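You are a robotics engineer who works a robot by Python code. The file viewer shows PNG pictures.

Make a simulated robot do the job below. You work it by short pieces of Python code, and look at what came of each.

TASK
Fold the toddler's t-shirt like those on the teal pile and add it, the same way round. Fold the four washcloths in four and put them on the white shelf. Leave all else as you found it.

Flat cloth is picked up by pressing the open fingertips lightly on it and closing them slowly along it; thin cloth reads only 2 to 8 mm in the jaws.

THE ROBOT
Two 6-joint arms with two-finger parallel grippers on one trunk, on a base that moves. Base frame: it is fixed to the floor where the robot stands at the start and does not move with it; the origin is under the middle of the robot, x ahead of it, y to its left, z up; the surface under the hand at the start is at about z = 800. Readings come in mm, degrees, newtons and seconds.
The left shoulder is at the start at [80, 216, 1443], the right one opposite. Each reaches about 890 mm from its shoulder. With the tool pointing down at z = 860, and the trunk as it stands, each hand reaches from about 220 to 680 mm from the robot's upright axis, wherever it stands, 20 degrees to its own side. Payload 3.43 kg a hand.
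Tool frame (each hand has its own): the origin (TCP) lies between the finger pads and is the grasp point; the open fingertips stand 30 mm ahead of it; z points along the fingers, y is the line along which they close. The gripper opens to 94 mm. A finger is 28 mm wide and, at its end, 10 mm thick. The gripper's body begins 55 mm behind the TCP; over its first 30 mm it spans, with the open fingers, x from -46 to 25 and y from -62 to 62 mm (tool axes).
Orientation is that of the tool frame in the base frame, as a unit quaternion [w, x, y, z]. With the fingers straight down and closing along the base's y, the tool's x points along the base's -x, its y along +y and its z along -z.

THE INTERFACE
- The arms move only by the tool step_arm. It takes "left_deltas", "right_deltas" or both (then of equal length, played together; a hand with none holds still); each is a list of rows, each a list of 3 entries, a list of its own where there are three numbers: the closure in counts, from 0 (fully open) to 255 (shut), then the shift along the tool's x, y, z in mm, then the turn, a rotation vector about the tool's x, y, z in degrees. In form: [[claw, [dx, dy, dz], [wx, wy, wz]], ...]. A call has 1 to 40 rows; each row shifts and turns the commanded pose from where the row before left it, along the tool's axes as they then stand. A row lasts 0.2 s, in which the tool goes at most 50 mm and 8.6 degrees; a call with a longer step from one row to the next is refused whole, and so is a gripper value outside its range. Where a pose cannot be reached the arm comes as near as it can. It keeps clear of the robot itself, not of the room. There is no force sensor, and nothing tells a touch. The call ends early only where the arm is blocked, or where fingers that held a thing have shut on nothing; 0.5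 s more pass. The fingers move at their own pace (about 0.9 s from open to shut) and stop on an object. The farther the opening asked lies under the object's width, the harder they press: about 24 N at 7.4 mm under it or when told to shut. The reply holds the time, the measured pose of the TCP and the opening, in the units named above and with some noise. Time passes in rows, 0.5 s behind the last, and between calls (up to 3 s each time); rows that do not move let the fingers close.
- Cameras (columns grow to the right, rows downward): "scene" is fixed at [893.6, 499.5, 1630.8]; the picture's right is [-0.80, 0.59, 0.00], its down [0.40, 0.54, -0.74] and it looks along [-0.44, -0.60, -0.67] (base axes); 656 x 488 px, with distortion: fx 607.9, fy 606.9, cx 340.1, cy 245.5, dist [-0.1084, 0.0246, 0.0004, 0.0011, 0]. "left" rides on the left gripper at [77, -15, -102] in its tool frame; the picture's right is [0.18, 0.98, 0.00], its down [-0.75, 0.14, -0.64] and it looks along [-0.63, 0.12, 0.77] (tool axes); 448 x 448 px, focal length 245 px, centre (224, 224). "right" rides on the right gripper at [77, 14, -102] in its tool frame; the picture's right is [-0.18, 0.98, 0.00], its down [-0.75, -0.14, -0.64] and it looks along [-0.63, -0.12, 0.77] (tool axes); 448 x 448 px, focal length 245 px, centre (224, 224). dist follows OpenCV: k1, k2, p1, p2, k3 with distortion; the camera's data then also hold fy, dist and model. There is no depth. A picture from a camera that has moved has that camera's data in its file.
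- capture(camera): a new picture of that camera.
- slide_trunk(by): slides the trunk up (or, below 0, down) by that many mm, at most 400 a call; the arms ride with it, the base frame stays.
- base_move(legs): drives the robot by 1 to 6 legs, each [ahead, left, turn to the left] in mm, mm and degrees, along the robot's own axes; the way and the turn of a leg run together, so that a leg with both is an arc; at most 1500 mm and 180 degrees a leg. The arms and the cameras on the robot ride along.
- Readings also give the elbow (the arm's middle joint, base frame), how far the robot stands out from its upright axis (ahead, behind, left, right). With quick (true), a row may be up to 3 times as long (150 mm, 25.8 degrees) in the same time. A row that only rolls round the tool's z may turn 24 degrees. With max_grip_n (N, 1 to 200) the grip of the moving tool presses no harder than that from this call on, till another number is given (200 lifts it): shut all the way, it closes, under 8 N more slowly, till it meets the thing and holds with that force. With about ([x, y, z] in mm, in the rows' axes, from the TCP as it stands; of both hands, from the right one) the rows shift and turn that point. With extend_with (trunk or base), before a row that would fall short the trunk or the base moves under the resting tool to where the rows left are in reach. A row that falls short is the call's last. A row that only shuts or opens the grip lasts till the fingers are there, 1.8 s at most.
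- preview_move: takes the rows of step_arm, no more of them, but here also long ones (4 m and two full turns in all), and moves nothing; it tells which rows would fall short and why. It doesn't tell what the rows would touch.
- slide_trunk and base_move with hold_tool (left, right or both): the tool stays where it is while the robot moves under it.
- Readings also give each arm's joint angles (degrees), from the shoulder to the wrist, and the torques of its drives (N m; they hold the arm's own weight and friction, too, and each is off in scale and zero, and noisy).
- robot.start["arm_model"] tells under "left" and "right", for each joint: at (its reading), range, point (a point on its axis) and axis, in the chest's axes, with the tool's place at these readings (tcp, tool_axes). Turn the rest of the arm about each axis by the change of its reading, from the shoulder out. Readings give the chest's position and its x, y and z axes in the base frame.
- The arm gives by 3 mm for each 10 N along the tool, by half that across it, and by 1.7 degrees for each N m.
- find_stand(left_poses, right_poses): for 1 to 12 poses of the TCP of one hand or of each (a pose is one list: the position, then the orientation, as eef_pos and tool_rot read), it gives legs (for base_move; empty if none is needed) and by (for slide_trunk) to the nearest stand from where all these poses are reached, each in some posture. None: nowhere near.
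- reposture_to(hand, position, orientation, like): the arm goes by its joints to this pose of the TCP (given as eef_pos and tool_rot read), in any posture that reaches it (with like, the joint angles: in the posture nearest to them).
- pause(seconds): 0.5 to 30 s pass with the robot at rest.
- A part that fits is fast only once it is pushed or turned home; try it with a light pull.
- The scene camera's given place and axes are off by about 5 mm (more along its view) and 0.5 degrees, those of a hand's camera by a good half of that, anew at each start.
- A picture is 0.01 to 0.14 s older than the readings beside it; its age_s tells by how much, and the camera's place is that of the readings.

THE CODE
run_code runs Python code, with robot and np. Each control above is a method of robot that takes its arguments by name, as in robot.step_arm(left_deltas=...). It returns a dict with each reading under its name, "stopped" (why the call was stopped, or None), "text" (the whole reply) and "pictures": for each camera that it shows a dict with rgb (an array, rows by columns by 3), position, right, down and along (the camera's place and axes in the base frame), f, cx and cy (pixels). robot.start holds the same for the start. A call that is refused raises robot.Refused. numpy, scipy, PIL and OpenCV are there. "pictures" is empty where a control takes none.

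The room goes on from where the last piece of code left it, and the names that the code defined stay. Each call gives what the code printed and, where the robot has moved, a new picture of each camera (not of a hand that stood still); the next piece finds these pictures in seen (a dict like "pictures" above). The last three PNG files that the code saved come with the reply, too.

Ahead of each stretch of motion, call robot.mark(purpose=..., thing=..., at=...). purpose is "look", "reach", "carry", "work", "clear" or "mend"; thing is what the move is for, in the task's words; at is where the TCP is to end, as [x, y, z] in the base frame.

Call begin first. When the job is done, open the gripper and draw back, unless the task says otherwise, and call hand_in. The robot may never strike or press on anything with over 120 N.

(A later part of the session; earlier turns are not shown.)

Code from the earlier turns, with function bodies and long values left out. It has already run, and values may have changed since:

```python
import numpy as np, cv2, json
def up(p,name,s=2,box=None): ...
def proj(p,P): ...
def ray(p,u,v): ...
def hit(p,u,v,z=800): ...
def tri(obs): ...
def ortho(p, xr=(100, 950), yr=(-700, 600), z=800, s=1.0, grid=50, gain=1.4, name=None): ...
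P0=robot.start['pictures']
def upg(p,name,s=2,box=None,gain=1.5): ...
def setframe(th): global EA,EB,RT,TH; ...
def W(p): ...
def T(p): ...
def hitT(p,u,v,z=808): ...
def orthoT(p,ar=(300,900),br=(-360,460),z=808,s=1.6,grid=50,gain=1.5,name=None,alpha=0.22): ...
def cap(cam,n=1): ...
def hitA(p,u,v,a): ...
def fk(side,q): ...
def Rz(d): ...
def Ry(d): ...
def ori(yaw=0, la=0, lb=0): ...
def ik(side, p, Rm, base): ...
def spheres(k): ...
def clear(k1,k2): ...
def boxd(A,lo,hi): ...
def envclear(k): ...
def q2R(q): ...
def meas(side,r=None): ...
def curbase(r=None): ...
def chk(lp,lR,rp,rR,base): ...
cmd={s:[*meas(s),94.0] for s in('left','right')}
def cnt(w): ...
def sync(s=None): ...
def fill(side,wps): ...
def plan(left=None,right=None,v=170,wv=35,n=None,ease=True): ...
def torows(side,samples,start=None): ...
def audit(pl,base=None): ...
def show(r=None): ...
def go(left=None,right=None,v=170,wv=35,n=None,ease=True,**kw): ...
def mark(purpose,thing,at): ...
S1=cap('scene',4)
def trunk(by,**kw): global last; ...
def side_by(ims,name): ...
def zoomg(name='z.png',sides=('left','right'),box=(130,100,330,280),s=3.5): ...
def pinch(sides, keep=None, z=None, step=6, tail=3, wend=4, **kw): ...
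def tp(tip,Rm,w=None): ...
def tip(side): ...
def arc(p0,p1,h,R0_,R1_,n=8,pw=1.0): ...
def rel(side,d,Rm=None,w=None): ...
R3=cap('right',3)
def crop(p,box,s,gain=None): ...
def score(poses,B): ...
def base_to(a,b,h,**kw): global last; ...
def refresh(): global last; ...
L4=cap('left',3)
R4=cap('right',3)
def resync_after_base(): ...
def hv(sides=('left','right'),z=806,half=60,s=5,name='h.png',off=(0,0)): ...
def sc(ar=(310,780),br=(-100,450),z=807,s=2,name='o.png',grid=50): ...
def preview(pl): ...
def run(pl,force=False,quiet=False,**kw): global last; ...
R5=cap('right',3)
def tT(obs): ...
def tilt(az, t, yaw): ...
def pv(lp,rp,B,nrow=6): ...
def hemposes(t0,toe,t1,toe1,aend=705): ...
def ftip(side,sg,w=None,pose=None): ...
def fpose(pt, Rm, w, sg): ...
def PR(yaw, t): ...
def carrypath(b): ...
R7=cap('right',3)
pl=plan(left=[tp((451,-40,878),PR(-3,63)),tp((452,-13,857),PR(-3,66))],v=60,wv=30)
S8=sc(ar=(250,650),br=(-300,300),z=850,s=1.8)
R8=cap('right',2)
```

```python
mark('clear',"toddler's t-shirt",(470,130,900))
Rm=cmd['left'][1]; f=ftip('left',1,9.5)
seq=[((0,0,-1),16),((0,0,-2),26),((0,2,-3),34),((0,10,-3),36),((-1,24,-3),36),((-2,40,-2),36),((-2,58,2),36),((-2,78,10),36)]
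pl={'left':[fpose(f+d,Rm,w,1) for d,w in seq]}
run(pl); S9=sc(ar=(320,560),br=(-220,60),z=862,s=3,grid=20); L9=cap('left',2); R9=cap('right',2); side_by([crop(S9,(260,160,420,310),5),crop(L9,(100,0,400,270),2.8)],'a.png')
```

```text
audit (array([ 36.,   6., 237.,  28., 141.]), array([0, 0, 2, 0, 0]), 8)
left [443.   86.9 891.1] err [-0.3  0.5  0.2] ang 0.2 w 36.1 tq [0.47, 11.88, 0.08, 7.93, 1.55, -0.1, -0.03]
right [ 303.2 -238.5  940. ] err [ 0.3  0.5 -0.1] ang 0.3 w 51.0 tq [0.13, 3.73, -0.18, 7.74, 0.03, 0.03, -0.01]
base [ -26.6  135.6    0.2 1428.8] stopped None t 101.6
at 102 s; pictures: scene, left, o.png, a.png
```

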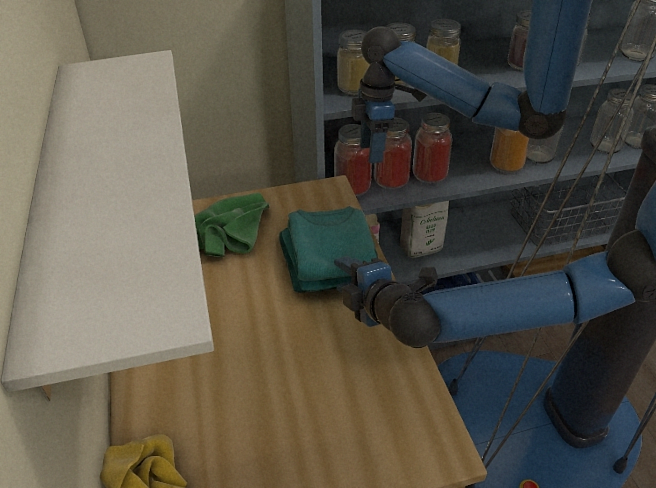

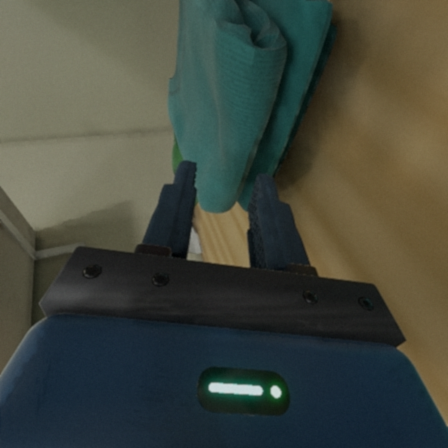

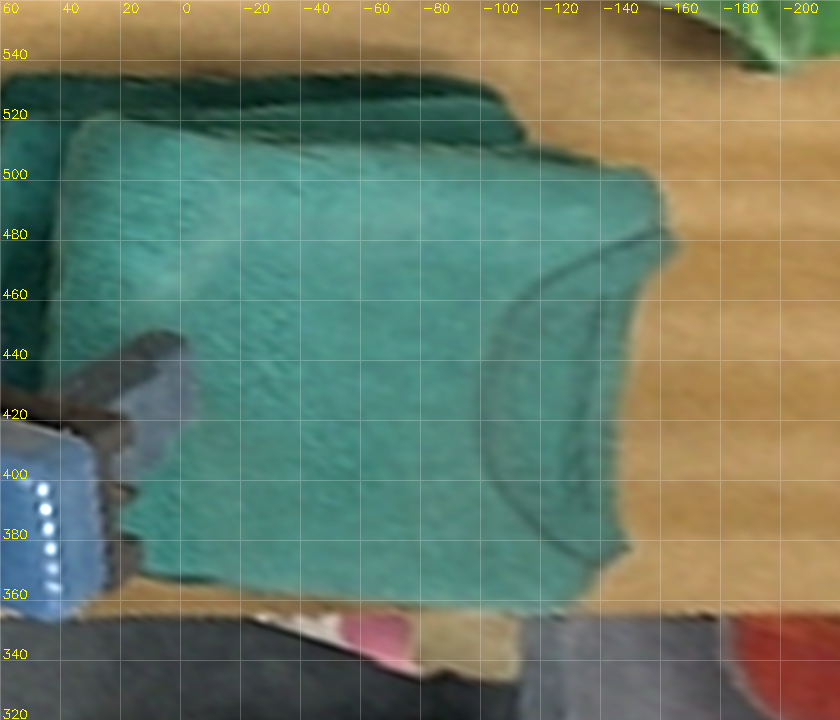

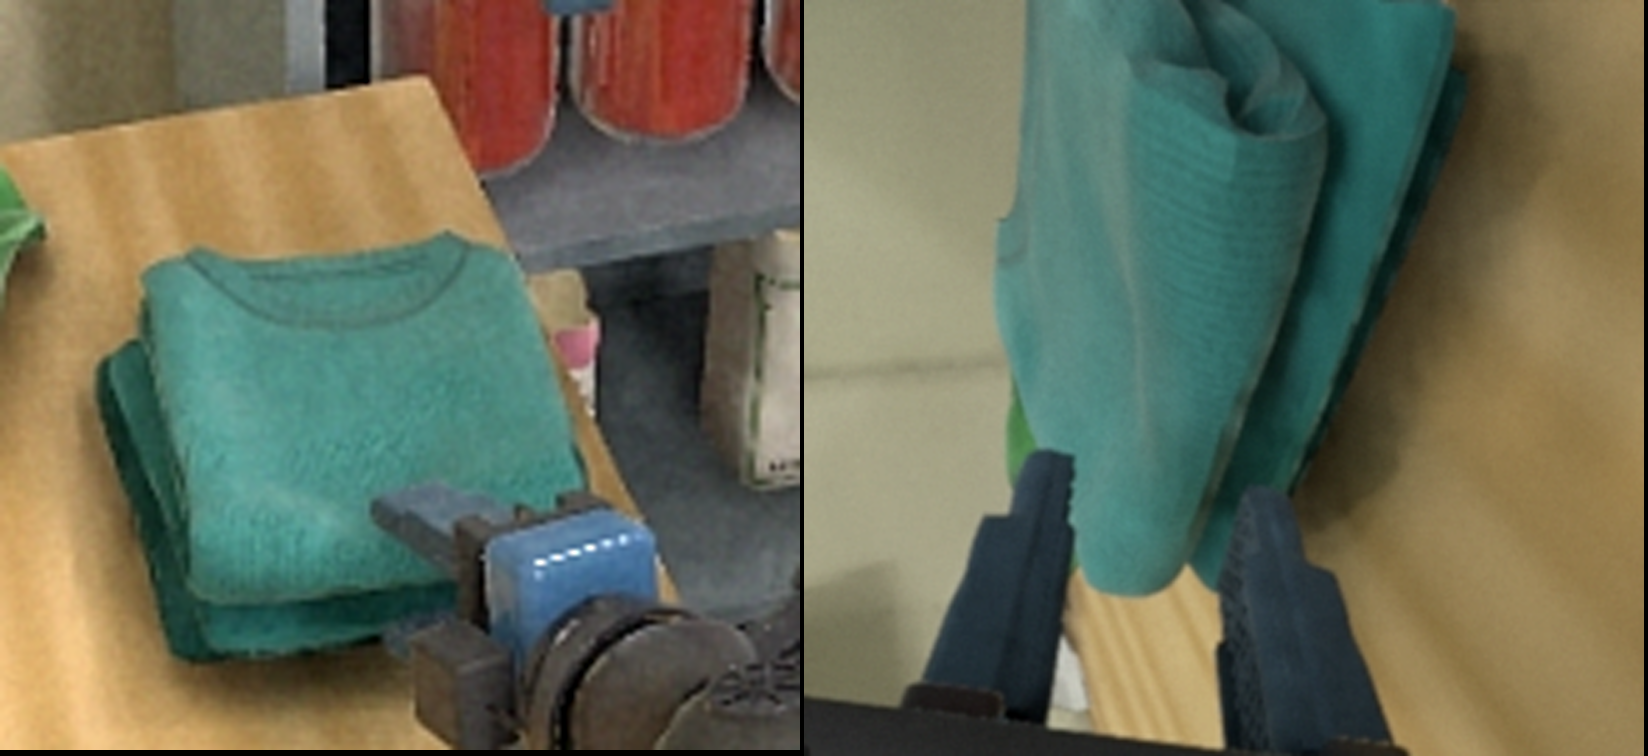

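```python
side_by([crop(S1,(265,190,395,310),6,2.1),crop(S9,(265,190,395,310),6,2.1)],'a.png')
side_by([crop(R7,(270,120,448,280),4,1.8),crop(R9,(270,120,448,280),4,1.8)],'b.png')
```

```text
at 102 s; pictures: a.png, b.png
```

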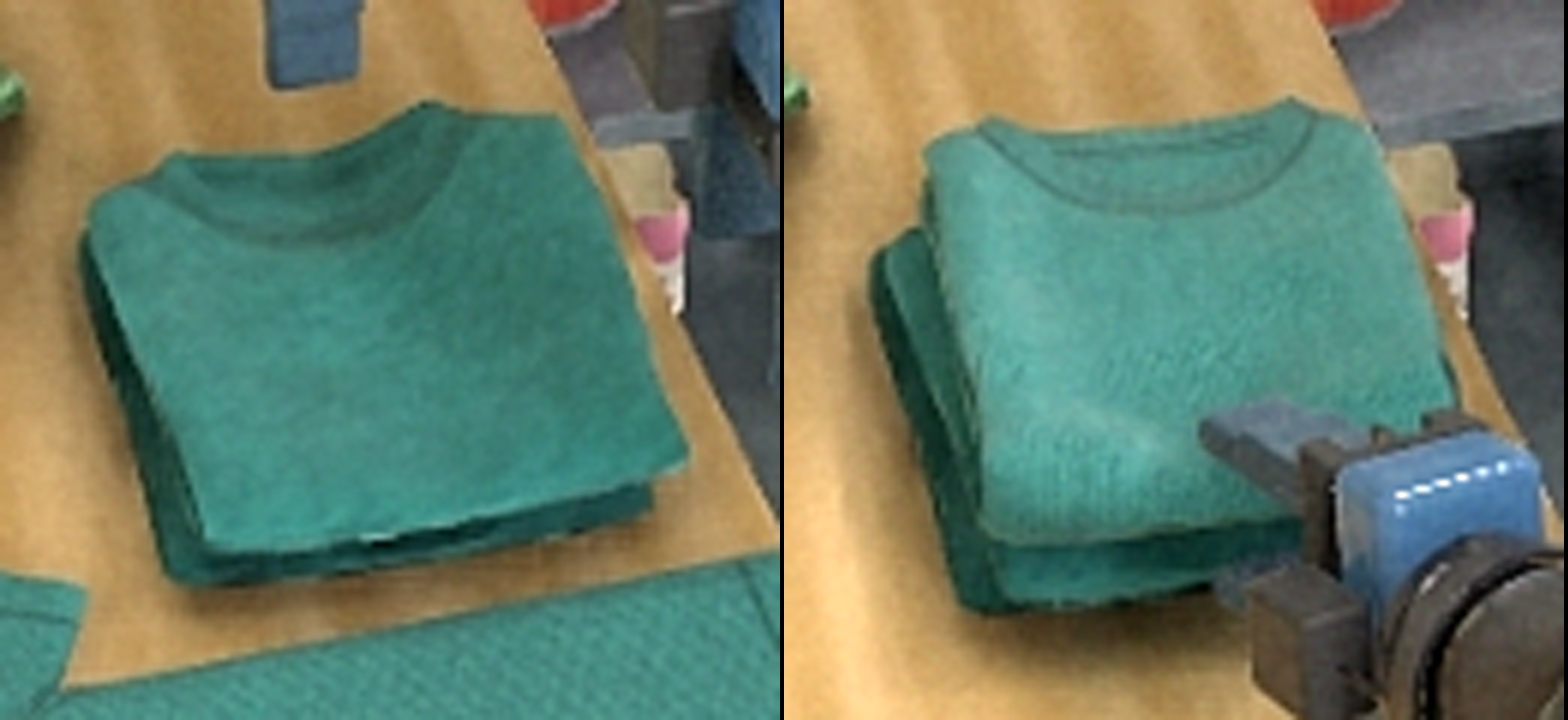

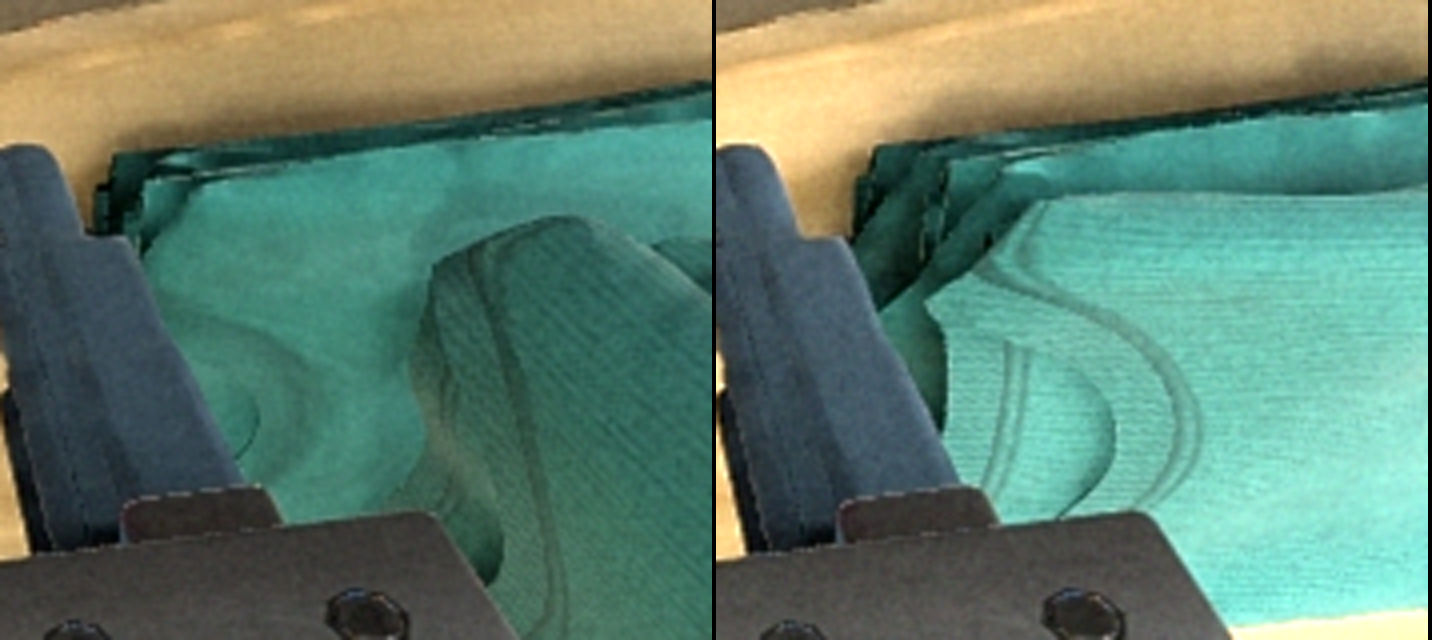

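```python
mark('mend',"teal pile",(440,35,836))
go(left=[tp((441,84,845),PR(0,42),14),tp((440,72,812),ori(0,-3,14),0),tp((440,62,806),ori(0,0,9),0)],v=120,wv=40)
go(left=[tp((440,31,806),ori(0,0,9),0)],v=35)
S9=sc(ar=(320,560),br=(-220,60),z=862,s=3,grid=20); R9=cap('right',2)
side_by([crop(R7,(270,120,448,280),4,1.8),crop(R9,(270,120,448,280),4,1.8)],'b.png')
```

```text
audit (array([ 34.,   6., 236.,  49., 141.]), array([9, 0, 9, 0, 0]), 10)
left [440.   66.1 835.8] err [ 0.  -0.6  0.2] ang 0.1 w 0.0 tq [-0.11, 16.2, -0.2, 7.68, 0.42, -0.09, -0.02]
right [ 303.5 -238.8  939.7] err [ 0.6  0.2 -0.4] ang 0.3 w 51.0 tq [0.24, 3.97, -0.13, 7.62, 0.06, -0.05, 0.01]
base [ -26.3  135.     0.2 1428.8] stopped None t 104.0
audit (array([ 32.,   6., 209.,  61., 141.]), array([5, 0, 5, 3, 0]), 6)
left [439.7  36.  835.9] err [-0.3  0.3  0.3] ang 0.1 w 0.0 tq [-1.55, 17.82, 0.01, 7.87, 0.47, 0.07, 0.05]
right [ 303.4 -238.6  939.9] err [ 0.5  0.5 -0.2] ang 0.3 w 51.0 tq [0.25, 3.84, -0.21, 7.74, 0.04, -0.01, 0.02]
base [ -26.5  135.5    0.2 1428.8] stopped None t 105.6
at 106 s; pictures: scene, left, o.png, b.png
```

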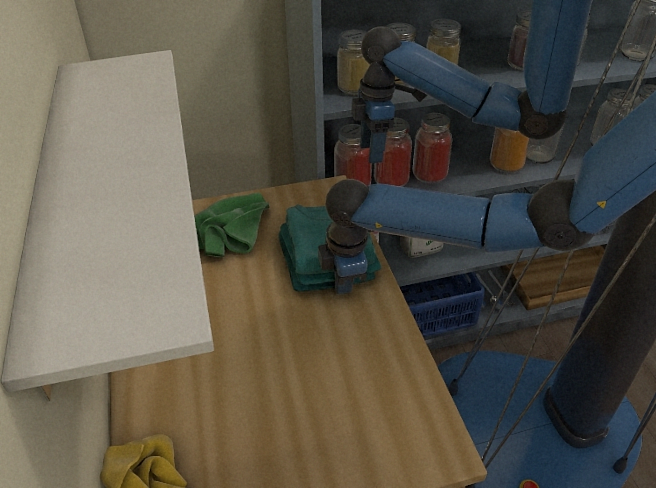

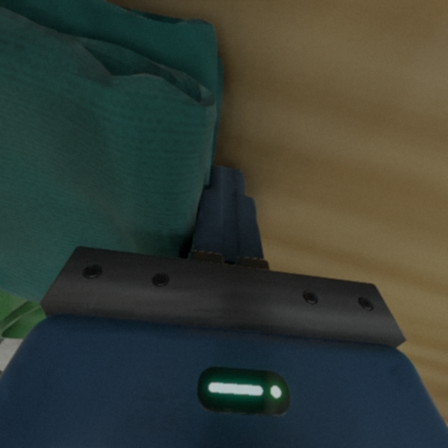

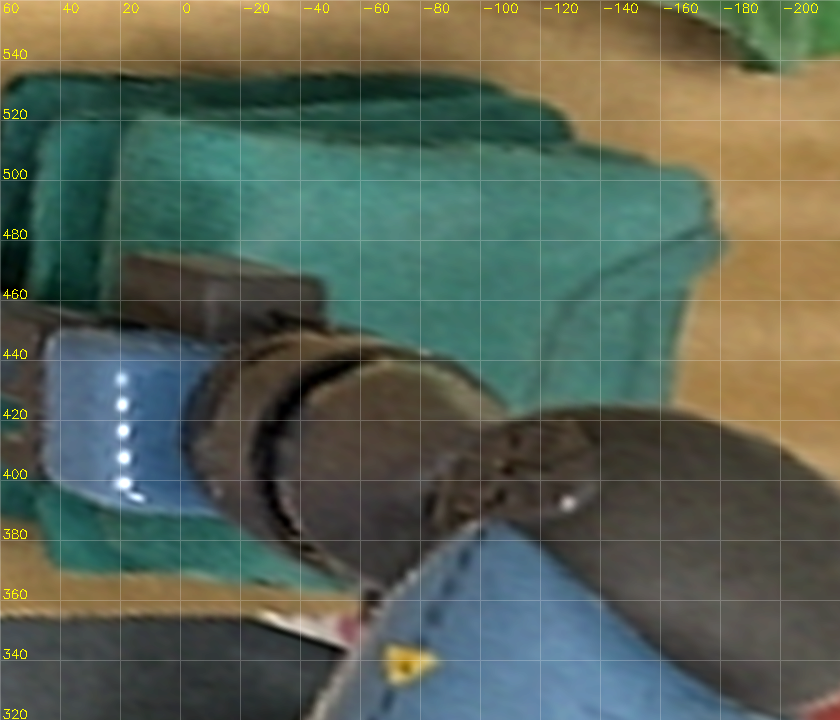

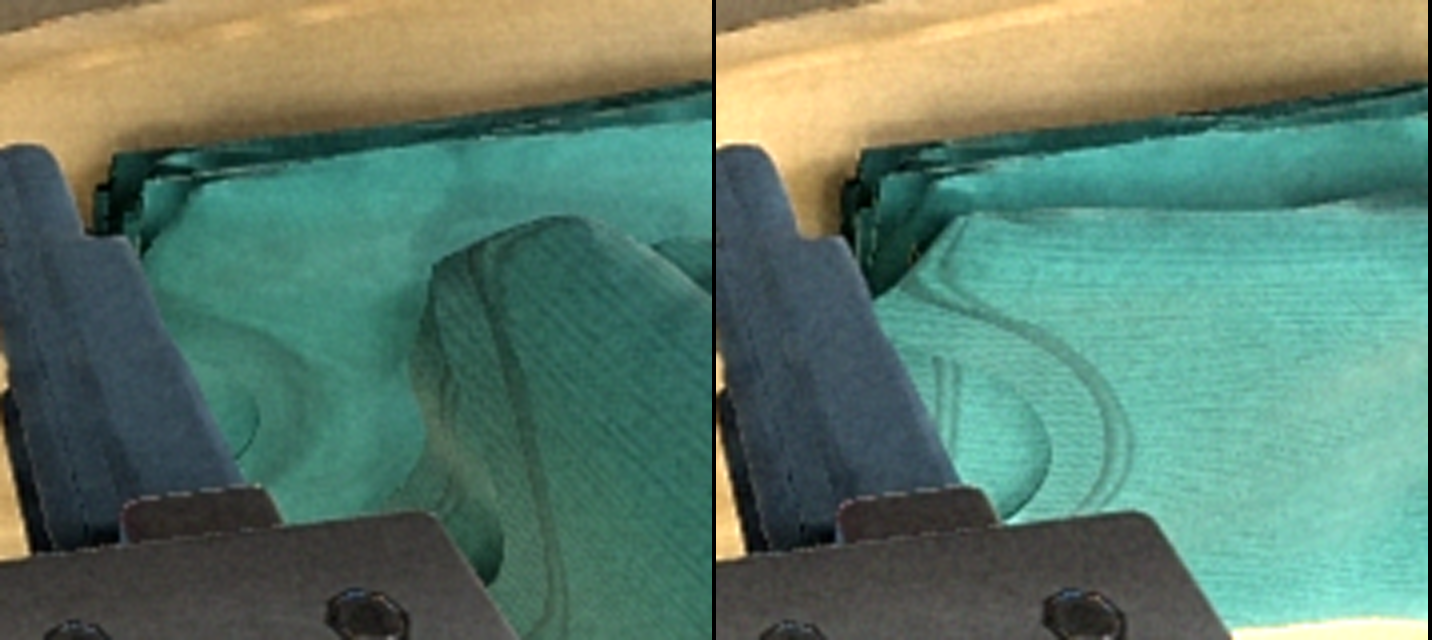

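```python
go(left=[tp((440,25,806),ori(0,0,9),0)],v=30,quiet=True)
mark('reach',"yellow washcloth",(690,330,900))
go(left=[tp((442,50,812),ori(0,0,9),0),tp((480,120,880),ori(0,-10,5),30),tp((600,230,930),ori(0,-30,0),60)],right=[tp((320,-230,915),ori(0,-4,-2),50),tp((350,-200,925),ori(0,-8,-2),50),tp((420,-130,945),ori(0,-20,0),50)],v=200)
base_to(30,235,0); resync_after_base()
trunk(-65)
```

```text
audit (array([ 25.,   6., 209.,  64., 145.]), array([3, 1, 0, 0, 0]), 9)
left [585.  230.5 955.6] err [ 0.   0.5 -0.4] ang 0.2 w 60.9 tq [-0.96, 16.3, -0.53, 8.87, -0.22, 0.33, 0.1]
right [ 410.5 -129.2  972.9] err [ 0.7  0.8 -0.3] ang 0.3 w 51.0 tq [0.32, 4.64, -0.13, 7.73, 0.08, 0.51, -0.02]
base [ -26.2  135.3    0.2 1428.8] stopped None t 108.9
left [640.6 332.6 955.1] err [-0.2 -0.1 -0.9] ang 0.2 w 60.9 tq [-1.14, 16.57, -0.06, 8.92, -0.02, 0.31, -0.01]
right [466.2 -27.3 973.1] err [ 0.5  0.1 -0.1] ang 0.4 w 51.0 tq [0.11, 4.44, -0.16, 7.92, 0.0, 0.44, 0.03]
base [  29.7  237.7    0.2 1428.8] stopped None t 110.7
left [640.2 330.1 891. ] err [ 0.2 -1.3  0.5] ang 0.1 w 60.9 tq [0.19, 15.76, -0.19, 8.06, -0.19, 0.44, 0.06]
right [465.8 -29.7 908.6] err [ 0.3 -1.3  0.7] ang 0.1 w 51.0 tq [0.0, 4.06, -0.19, 7.78, 0.04, 0.62, -0.01]
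base [  28.6  235.3    0.2 1363.6] stopped None t 112.1
at 112 s; pictures: scene, right, left
```

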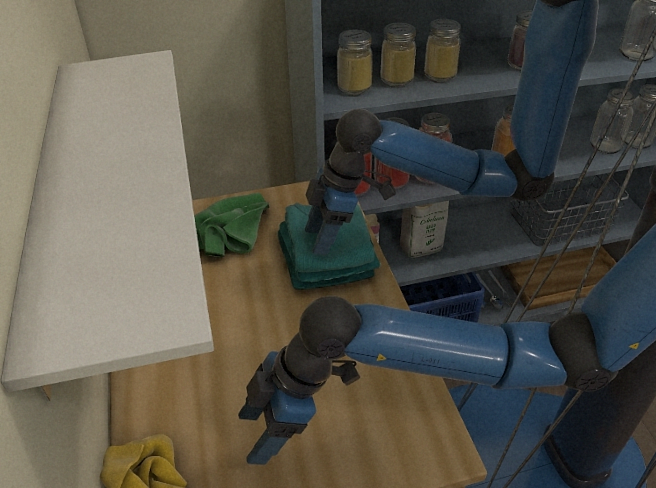

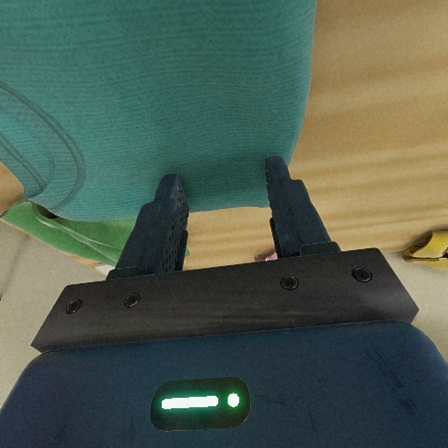

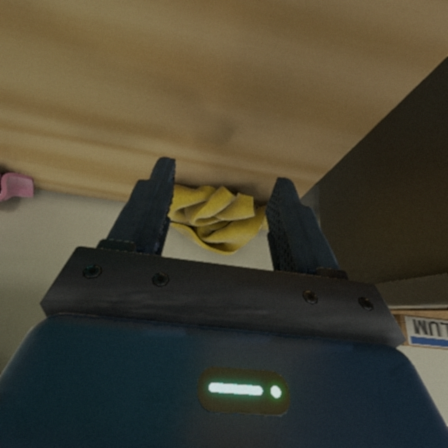

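```python
def envclear(k):
    A=spheres(k)
    return min(boxd(A,(670,-280,1160),(870,415,1190)) if not ONSHELF else boxd(A[:-5],(670,-280,1160),(870,415,1186)),boxd(A,(866,-900,0),(900,2000,2500)),boxd(A,(720,335,1060),(870,360,1160)),boxd(A,(720,-215,1060),(870,-185,1160)),boxd(A,(-900,-1000,0),(395,-350,2000)),boxd(A[:-5],(335,-330,770),(866,440,802)),boxd(A,(355,-180,800),(522,20,866))+8,boxd(A,(450,520,0),(900,1500,800)))
ONSHELF=False
S10=cap('scene',4);L10=cap('left',4)
side_by([crop(S10,(90,420,200,488),7),crop(L10,(150,160,290,270),6)],'a.png')
side_by([crop(R5,(380,220,448,330),5),crop(R3,(230,190,400,280),5)],'b.png')
print('cabinet',hitT(L10,448,60,0).round(),hitT(L10,320,185,0).round(), hitT(R4,341,250,800).round(),hitT(R4,425,0,800).round(),hitT(L4,400,315,800).round())
```

```text
cabinet [1027. 1137.   -0.] [1967. 1162.    0.] [889. 611. 800.] [592. 605. 800.] [586. 691. 800.]
at 112 s; pictures: a.png, b.png
```

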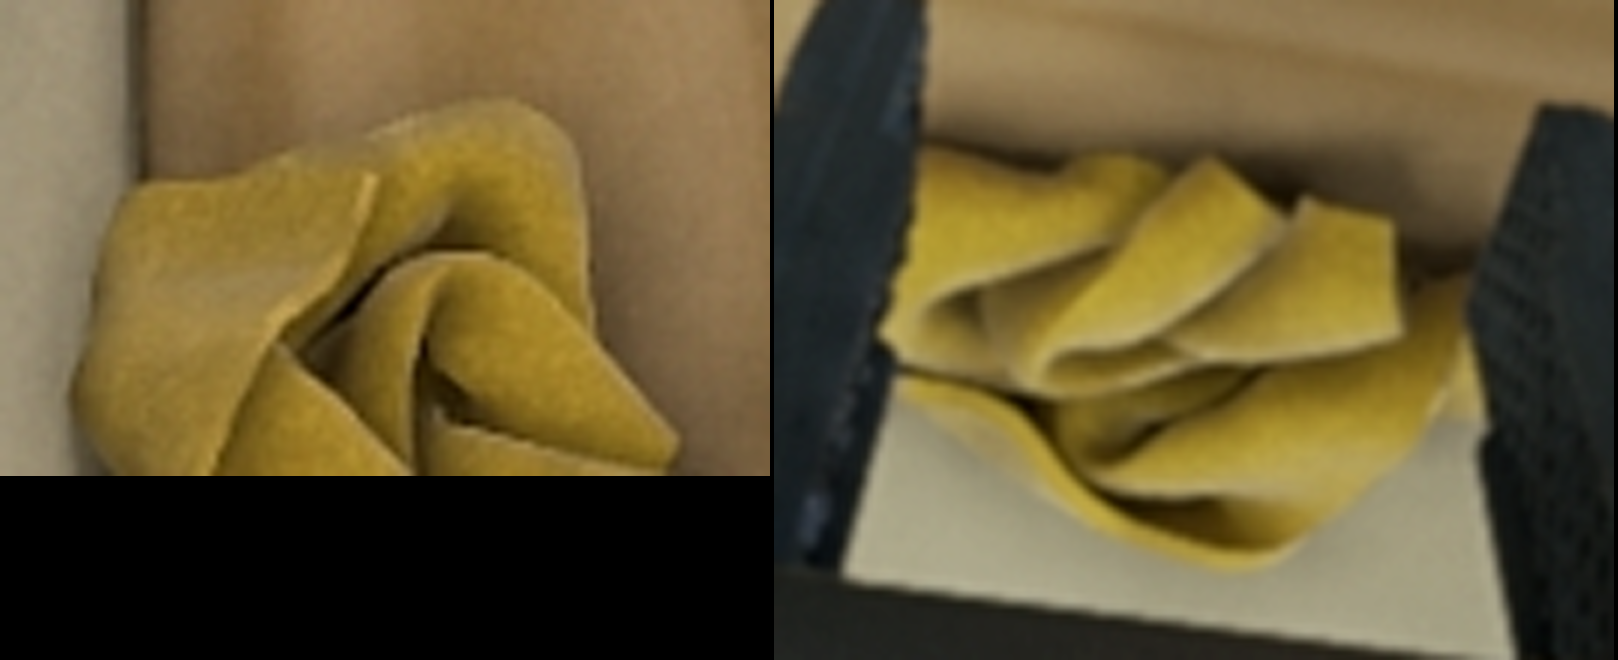

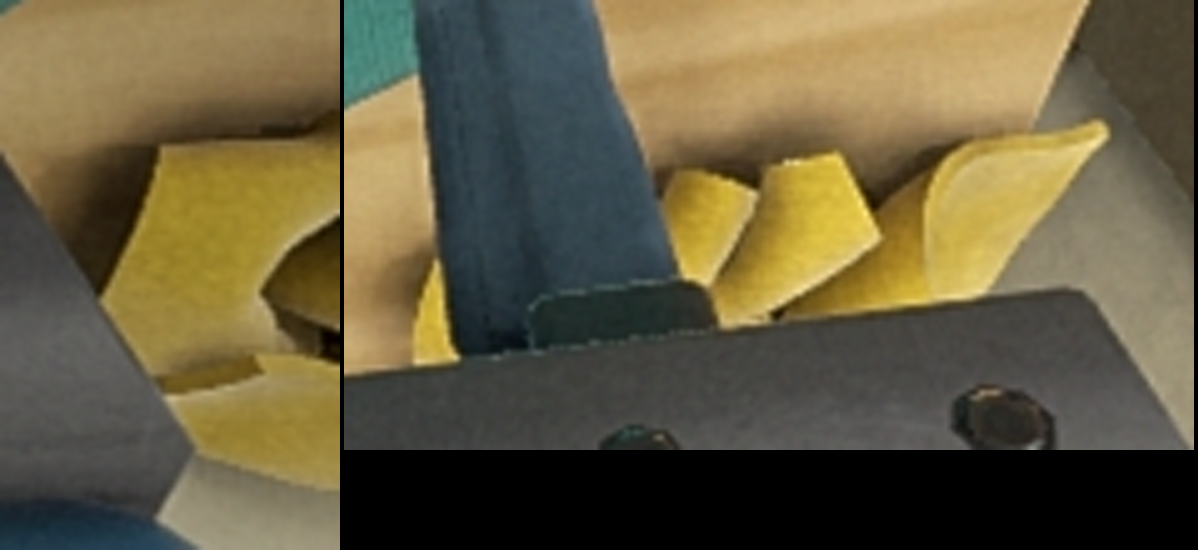

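```python
print(tT([(S10,143.1,445),(R5,432,291)]),tT([(S10,143.1,445),(L10,162.8,215)]))
pl=plan(left=[tp((700,315,885),ori(0,-26,0),70),tp((738,300,888),ori(0,-22,0),80)],right=[tp((470,-15,915),ori(0,-22,0),50),tp((470,80,925),ori(0,-25,0),50)],v=130)
print(audit(pl)); run(pl,force=True) if 'every row' in preview(pl)['text'] else print(preview(pl)['text'])
L11=cap('left',4); side_by([crop(L11,(110,90,370,280),5)],'a.png')
```

```text
(array([808.4, 286.5, 843.1]), [[0.5, 0.4], [-0.4, 0.7]]) (array([811.9, 276.2, 830.7]), [[-0.2, -0.9], [1.0, -0.5]])
(array([ 32.,  15., 171.,  15.,  27.]), array([6, 4, 6, 6, 0]), 7)
audit (array([ 32.,  15., 171.,  15.,  27.]), array([6, 4, 6, 6, 0]), 7)
left [726.6 300.6 916.6] err [-0.1  0.6  0.8] ang 0.3 w 79.0 tq [-0.52, 24.4, -0.33, 8.5, -0.21, 0.2, 0.0]
right [457.2  80.1 952.3] err [-0.1  0.1  0.1] ang 0.2 w 51.0 tq [0.28, 3.63, -0.26, 7.63, -0.06, 0.64, 0.0]
base [  28.7  235.4    0.2 1363.7] stopped None t 114.7
at 115 s; pictures: scene, right, left, a.png
```

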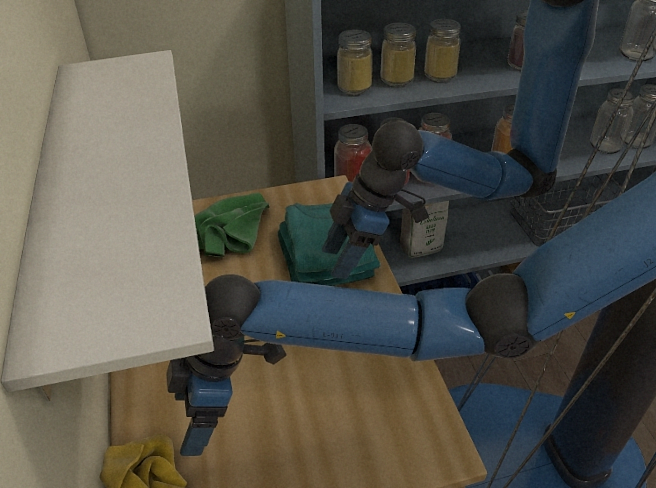

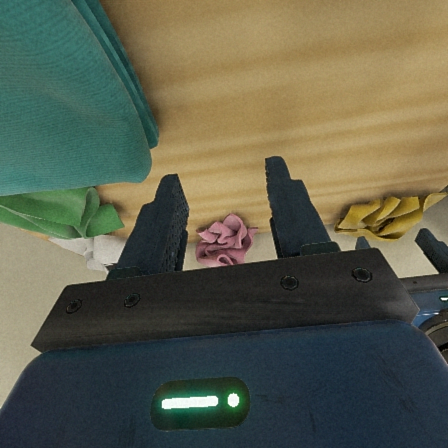

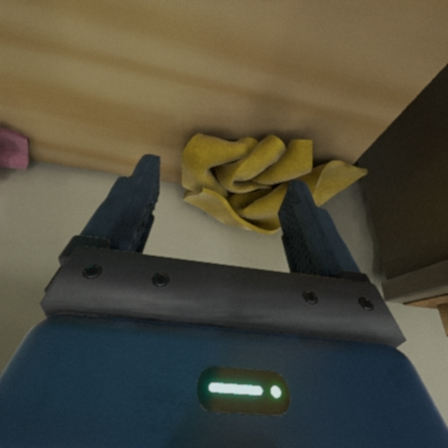

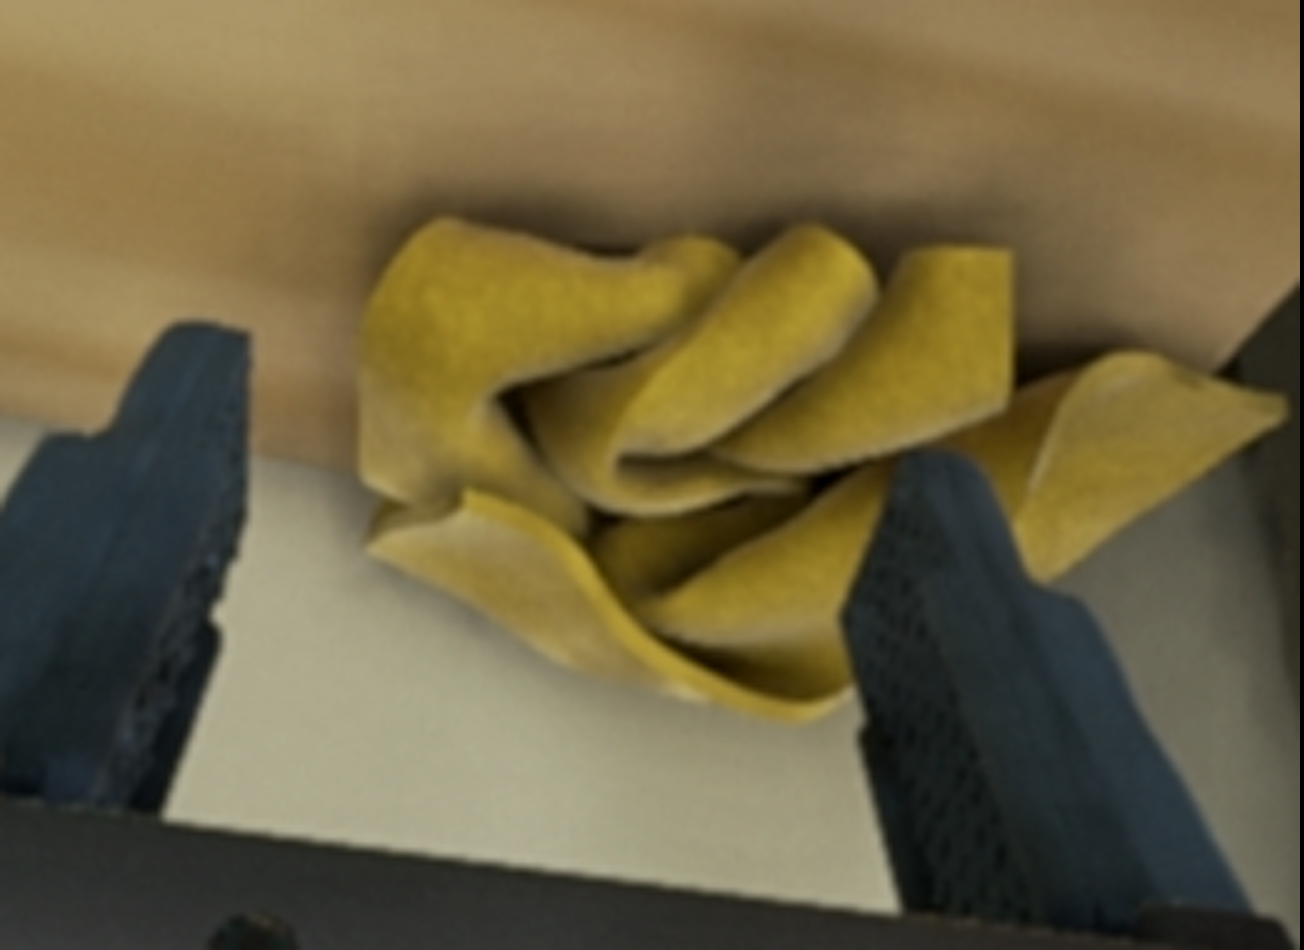

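```python
R11=cap('right',4); side_by([crop(R11,(325,175,448,255),9)],'a.png')
print('C1',tT([(S10,143.1,445),(R5,432,291),(L11,203.4,188.4)]))
print('C2',tT([(R3,382.6,215.6),(L11,367.6,171)]))
def drawpts(p,pts,box,s,cols=None,gain=None):
    im=crop(p,box,s,gain).copy()
    for i,q in enumerate(pts):
        uv=(proj(p,W(q))-box[:2])*s
        if np.isfinite(uv).all():
            cv2.circle(im,(int(uv[0]),int(uv[1])),4,(255,0,0),1); cv2.putText(im,str(i),(int(uv[0])+5,int(uv[1])-4),0,0.5,(255,0,0),1)
    return im
def epi(p,u,v,zs): return [hitT(p,u,v,z) for z in zs]
side_by([crop(R4,(80,220,250,290),7)],'b.png')
```

```text
C1 (array([808.5, 287.6, 843.2]), [[0.4, 1.0], [0.6, 0.6], [-1.6, -0.1]])
C2 (array([790.7, 456.8, 801.2]), [[-0.8, -0.2], [0.8, 0.5]])
at 115 s; pictures: a.png, b.png
```

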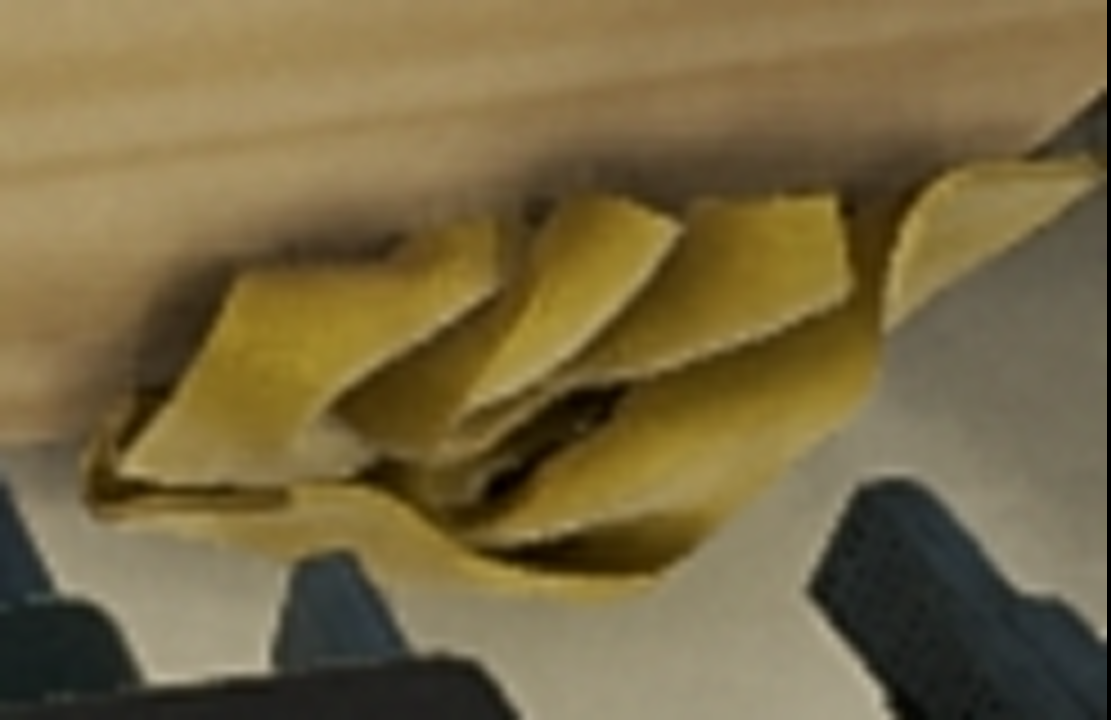

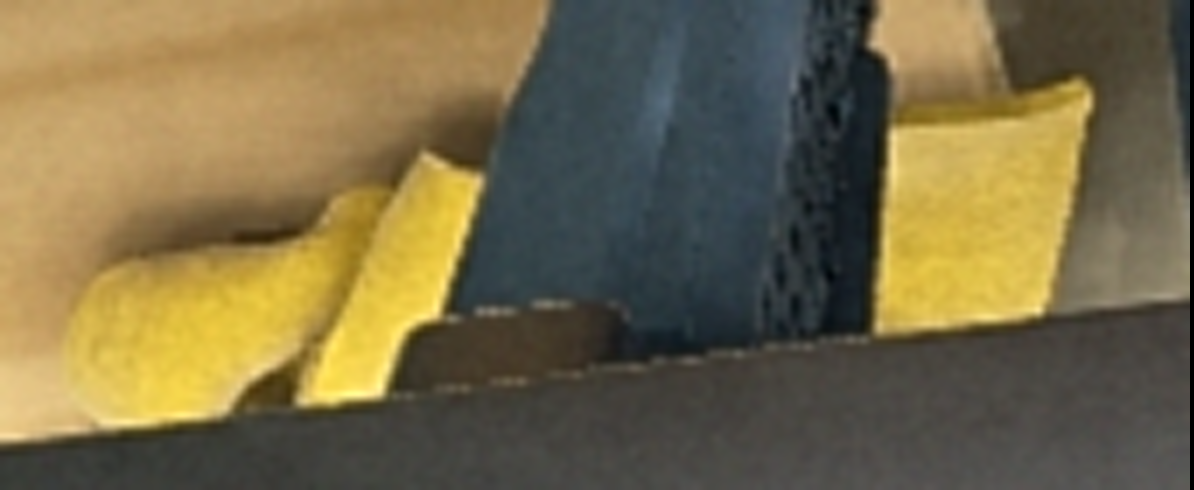

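```python
RC=tilt(148,55,-122)
mark('reach',"yellow washcloth",(785,462,820))
pl=plan(left=[tp((735,390,885),tilt(165,36,-50),70),tp((745,470,850),tilt(150,50,-105),56),tp((762,480,822),RC,50)],v=150,wv=42)
run(pl)
L12=cap('left',4); side_by([crop(L12,(90,60,360,290),4.4)],'a.png')
```

```text
audit (array([  8.,  16., 175.,  15.,  84.]), array([16,  0,  0,  0,  0]), 17)
STOPPED stopped in row 15 (left hand): the arm was blocked; the commanded pose is now the measured one clock: 119.1
left_eef_pos: [836.6, 153.7, 895.5]
left_tool_rot: [0.384, 0.793, 0.458, 0.119]
left_width: 56.0
left_joint angles: [6.4, 20.1, 0.0, 76.2, 24.9, -55.1, -111.7]
left_joint torques: [3.9, 18.34, -0.1, 6.8, -0.23, 0.4, -0.15]
left_elbow: [418.0, 339.0, 1036.0]
right_eef_pos: [452.5, -94.4, 952.0]
right_tool_rot: [0.213, 0.182, 0.959, -0.039]
right_width: 51.0
right_joint angles: [-12.6, -9.0, 0.0, 131.2, -5.3, -97.7, 10.9]
right_joint torques: [0.12, 4.03, 0.03, 7.91, -0.08, 0.62, -0.01]
right_elbow: [87.0, -19.0, 1000.0]
left joints allow a turn about the tool's z of: [50.0, -280.0]
trunk travel left (down, up): [-695.0, 145.0]
robot x, y, heading: [109.1, 207.7, -21.5]
stands out: [750.0, 380.0, 350.0, 310.0]
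chest position: [110.0, 207.0, 1363.7]
chest axes: [[0.9317, -0.3632, 0.0005], [0.3632, 0.9317, 0.0009], [-0.0008, -0.0007, 1.0]]
stopped in row 15 (left hand): the arm was blocked; the commanded pose is now the measured one
left [722.8 448.4 895.5] err [-18.3 -44.7  56.3] ang 22.5 w 56.0 tq [3.9, 18.34, -0.1, 6.8, -0.23, 0.4, -0.15]
right [455.7  77.2 952. ] err [-1.6 -2.8 -0.2] ang 0.2 w 51.0 tq [0.12, 4.03, 0.03, 7.91, -0.08, 0.62, -0.01]
base [  26.9  232.9    0.1 1363.7] stopped stopped in row 15 (left hand): the arm was blocked; the commanded pose is now the measured one t 119.1
Traceback (most recent call last):
  File "code60", line 5, in <module>
    run(pl)
    ~~~^^^^
  File "code27", line 15, in run
    print('STOPPED',last['stopped'],last['text']); show(); sync(); raise RuntimeError('stopped')
                                                                   ^^^^^^^^^^^^^^^^^^^^^^^^^^^^^
RuntimeError: stopped
at 119 s; pictures: scene, left
```

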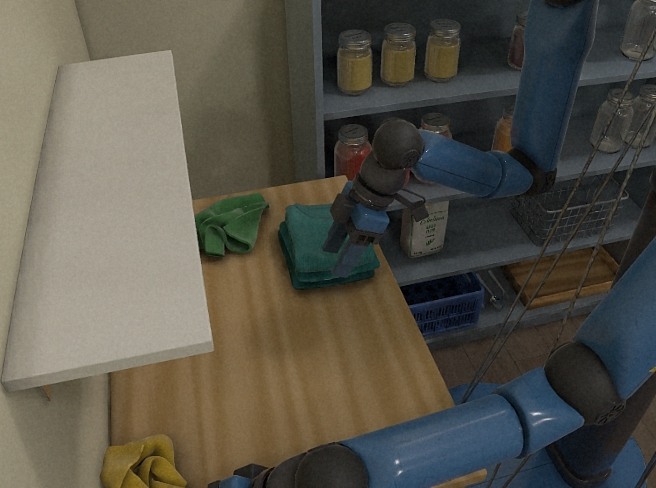

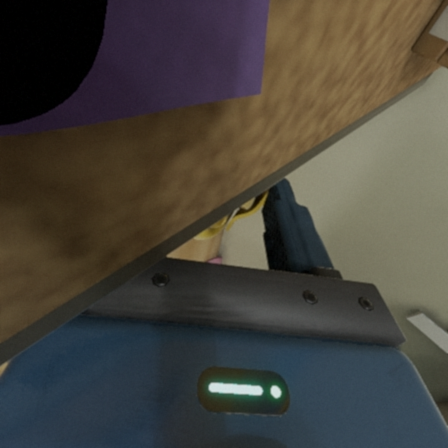

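```python
L13=cap('left',2); print('cam',T(L13['position']).round(1))
def edge_from(obs):
    # edge parallel to a: intersect the viewing rays in the b-z plane
    A=[];y=[]
    for p,u,v in obs:
        o=T(p['position']);d=T(ray(p,u,v)); n=np.array([d[2],-d[1]]); n/=np.linalg.norm(n); A.append(n); y.append(n@o[1:])
    x=np.linalg.lstsq(np.array(A),np.array(y),rcond=None)[0]; return x.round(1),(np.array(A)@x-y).round(1)
print('cork lower edge',edge_from([(R4,341,250),(R4,424,2),(P0['left'],1216/3,1003/3),(L4,400,316),(L13,224,208),(L13,2,345)]))
side_by([crop(R4,(224,0,448,448),2.0,1.3),crop(L4,(224,100,448,448),2.6,2.2),crop(L10,(280,0,448,448),2.0,2.2),crop(L11,(300,60,448,448),2.2,2.2)],'a.png')
```

```text
cam [659.7 550.5 940.9]
cork lower edge (array([513.5, 922.9]), array([ 1.3, -0.5,  3.2, -3.7, -0.2,  0.6]))
at 119 s; pictures: a.png
```

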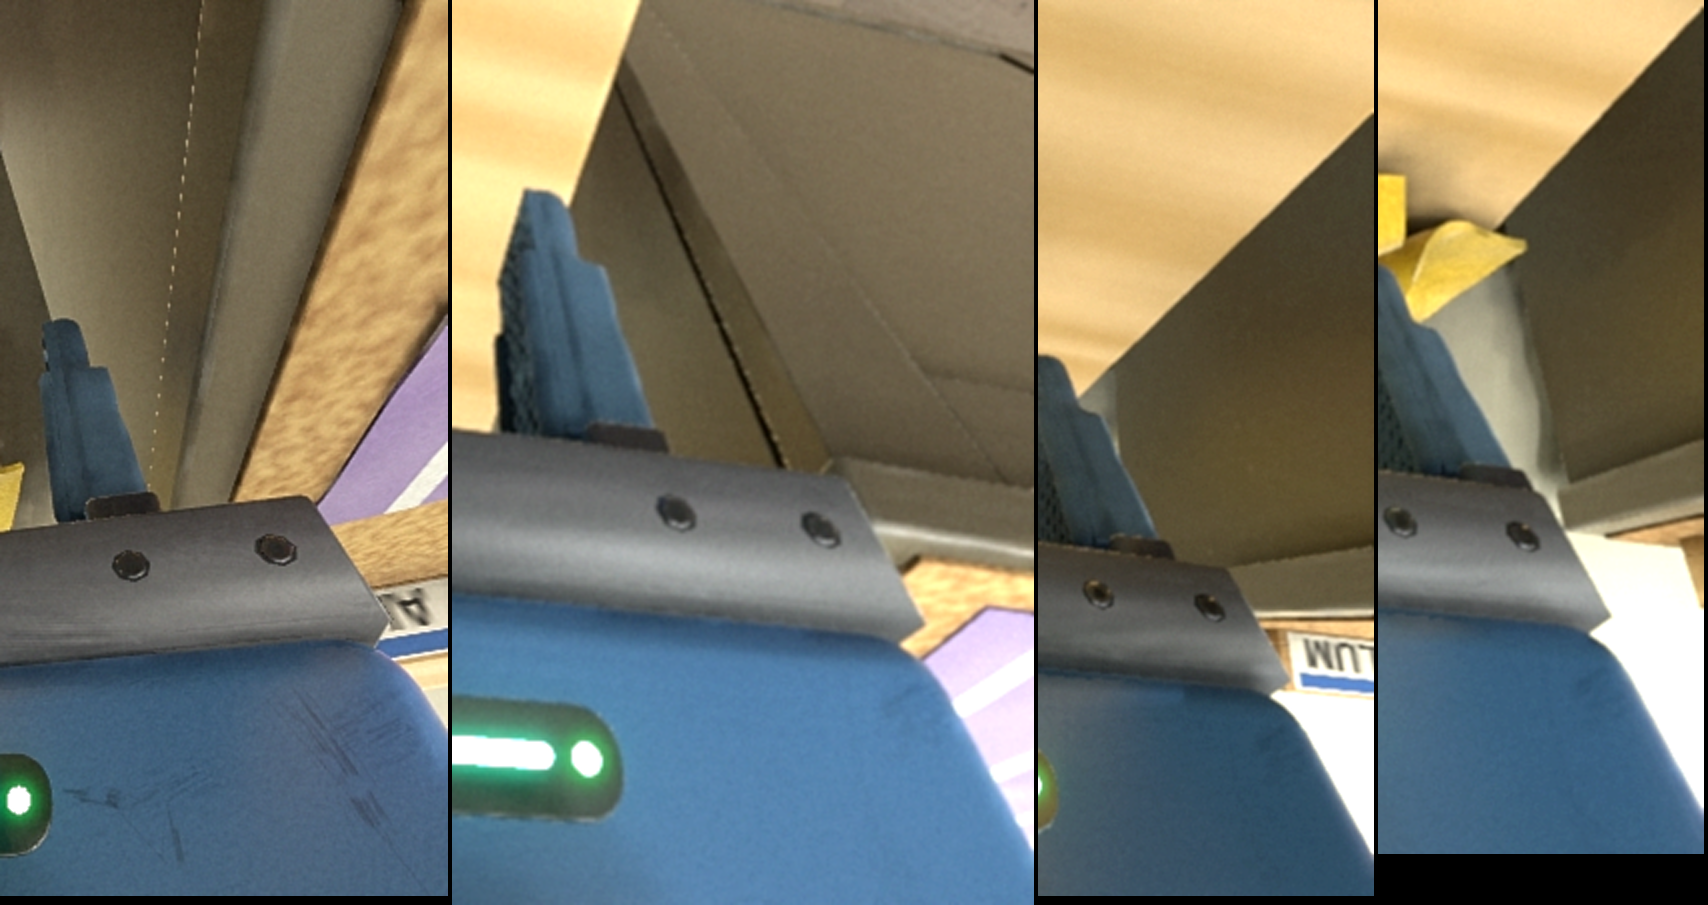

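```python
def envclear(k):
    A=spheres(k)
    return min(boxd(A,(670,-280,1160),(870,415,1190)) if not ONSHELF else boxd(A[:-5],(670,-280,1160),(870,415,1186)),boxd(A,(866,-900,0),(900,2000,2500)),boxd(A,(720,335,1060),(870,360,1160)),boxd(A,(720,-215,1060),(870,-185,1160)),boxd(A,(-900,-1000,0),(395,-350,2000)),boxd(A[:-5],(335,-330,770),(866,440,802)),boxd(A,(355,-180,800),(522,20,866))+8,boxd(A,(420,498,0),(900,1500,935)),boxd(A,(740,520,0),(900,1500,1100)))
print('cabinet front corner',tT([(L4,224+(835-452)/2.6,100+462/2.6),(P0['left'],1205/3,975/3)]), hitT(L4,224+(835-452)/2.6,100+462/2.6,895).round())
print('lobe',tT([(L11,208,170),(L10,169.5,213.3),(R11,360,222)]))
print('flap right',tT([(S10,111,446),(L11,184,199.6),(R11,335.5,232)]))
print('C1',tT([(S10,143.1,445),(R5,432,291),(L11,203.4,188.4),(R11,325+290/9,175+492/9)]))
mark('mend',"yellow washcloth",(735,310,900))
p,Rm,w=cmd['left']
pl=plan(left=[(p+[-4,-12,22],Rm,56),tp((745,380,892),tilt(165,44,-98),56),tp((762,300,878),tilt(178,52,-92),44)],v=110)
print(audit(pl),preview(pl)['text'])
for x in pl['left']: k=ik('left',x[0],x[1],curbase()); print(round(envclear(k)),(x[0]+x[1]@[77,-15,-102]).round(),k['wr'].round())
```

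```text
cabinet front corner (array([556. , 617.5, 828.4]), [[2.1, 37.4], [2.3, -23.6]]) [421. 503. 895.]
lobe (array([787.2, 287.8, 837.5]), [[-3.0, -0.9], [2.0, 0.2], [0.3, 0.2]])
flap right (array([860.5, 266.3, 824.6]), [[-0.2, 1.3], [-2.5, -1.2], [0.9, 0.6]])
C1 (array([808.6, 287.5, 843.2]), [[0.4, 1.0], [0.5, 0.7], [-1.7, -0.1], [0.1, -0.1]])
(array([ 42.,  16., 158.,   1.,  82.]), array([8, 0, 8, 0, 0]), 9) every row is in reach
1 [657. 548. 950.] [ 581.  501. 1043.]
15 [655. 539. 963.] [ 578.  492. 1056.]
19 [656. 516. 967.] [ 581.  465. 1059.]
22 [658. 488. 969.] [ 586.  431. 1061.]
32 [657. 461. 967.] [ 584.  400. 1055.]
39 [655. 435. 962.] [ 581.  369. 1046.]
46 [653. 409. 956.] [ 579.  339. 1035.]
55 [652. 390. 950.] [ 577.  317. 1027.]
61 [652. 381. 947.] [ 577.  306. 1023.]
at 119 s; pictures: scene
```

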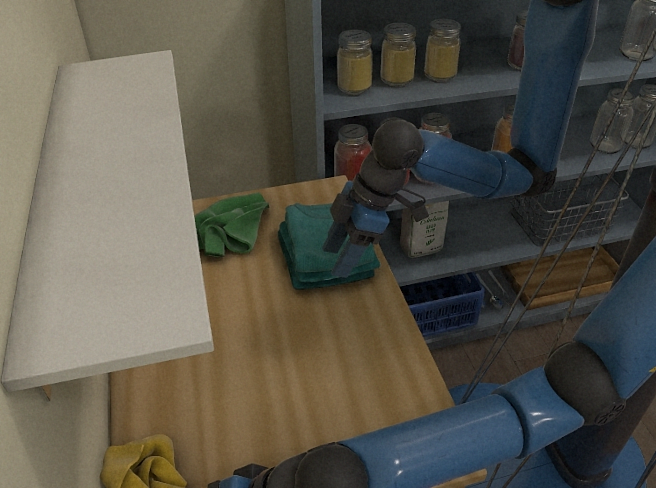

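```python
run(pl,force=True)
L14=cap('left',4); side_by([crop(L14,(120,40,380,270),4.4)],'a.png')
```

```text
audit (array([ 42.,  16., 158.,   1.,  82.]), array([8, 0, 8, 0, 0]), 9)
left [734.9 298.4 898.6] err [-3.5 -2.4  2.1] ang 1.8 w 44.0 tq [0.76, 18.97, -0.38, 9.48, -0.1, 0.62, -0.15]
right [456.3  77.7 951.9] err [ 0.6  0.4 -0.1] ang 0.1 w 51.0 tq [0.32, 3.89, -0.14, 7.65, -0.01, 0.65, 0.0]
base [  27.8  233.8    0.1 1363.8] stopped None t 121.3
at 121 s; pictures: scene, left, a.png
```

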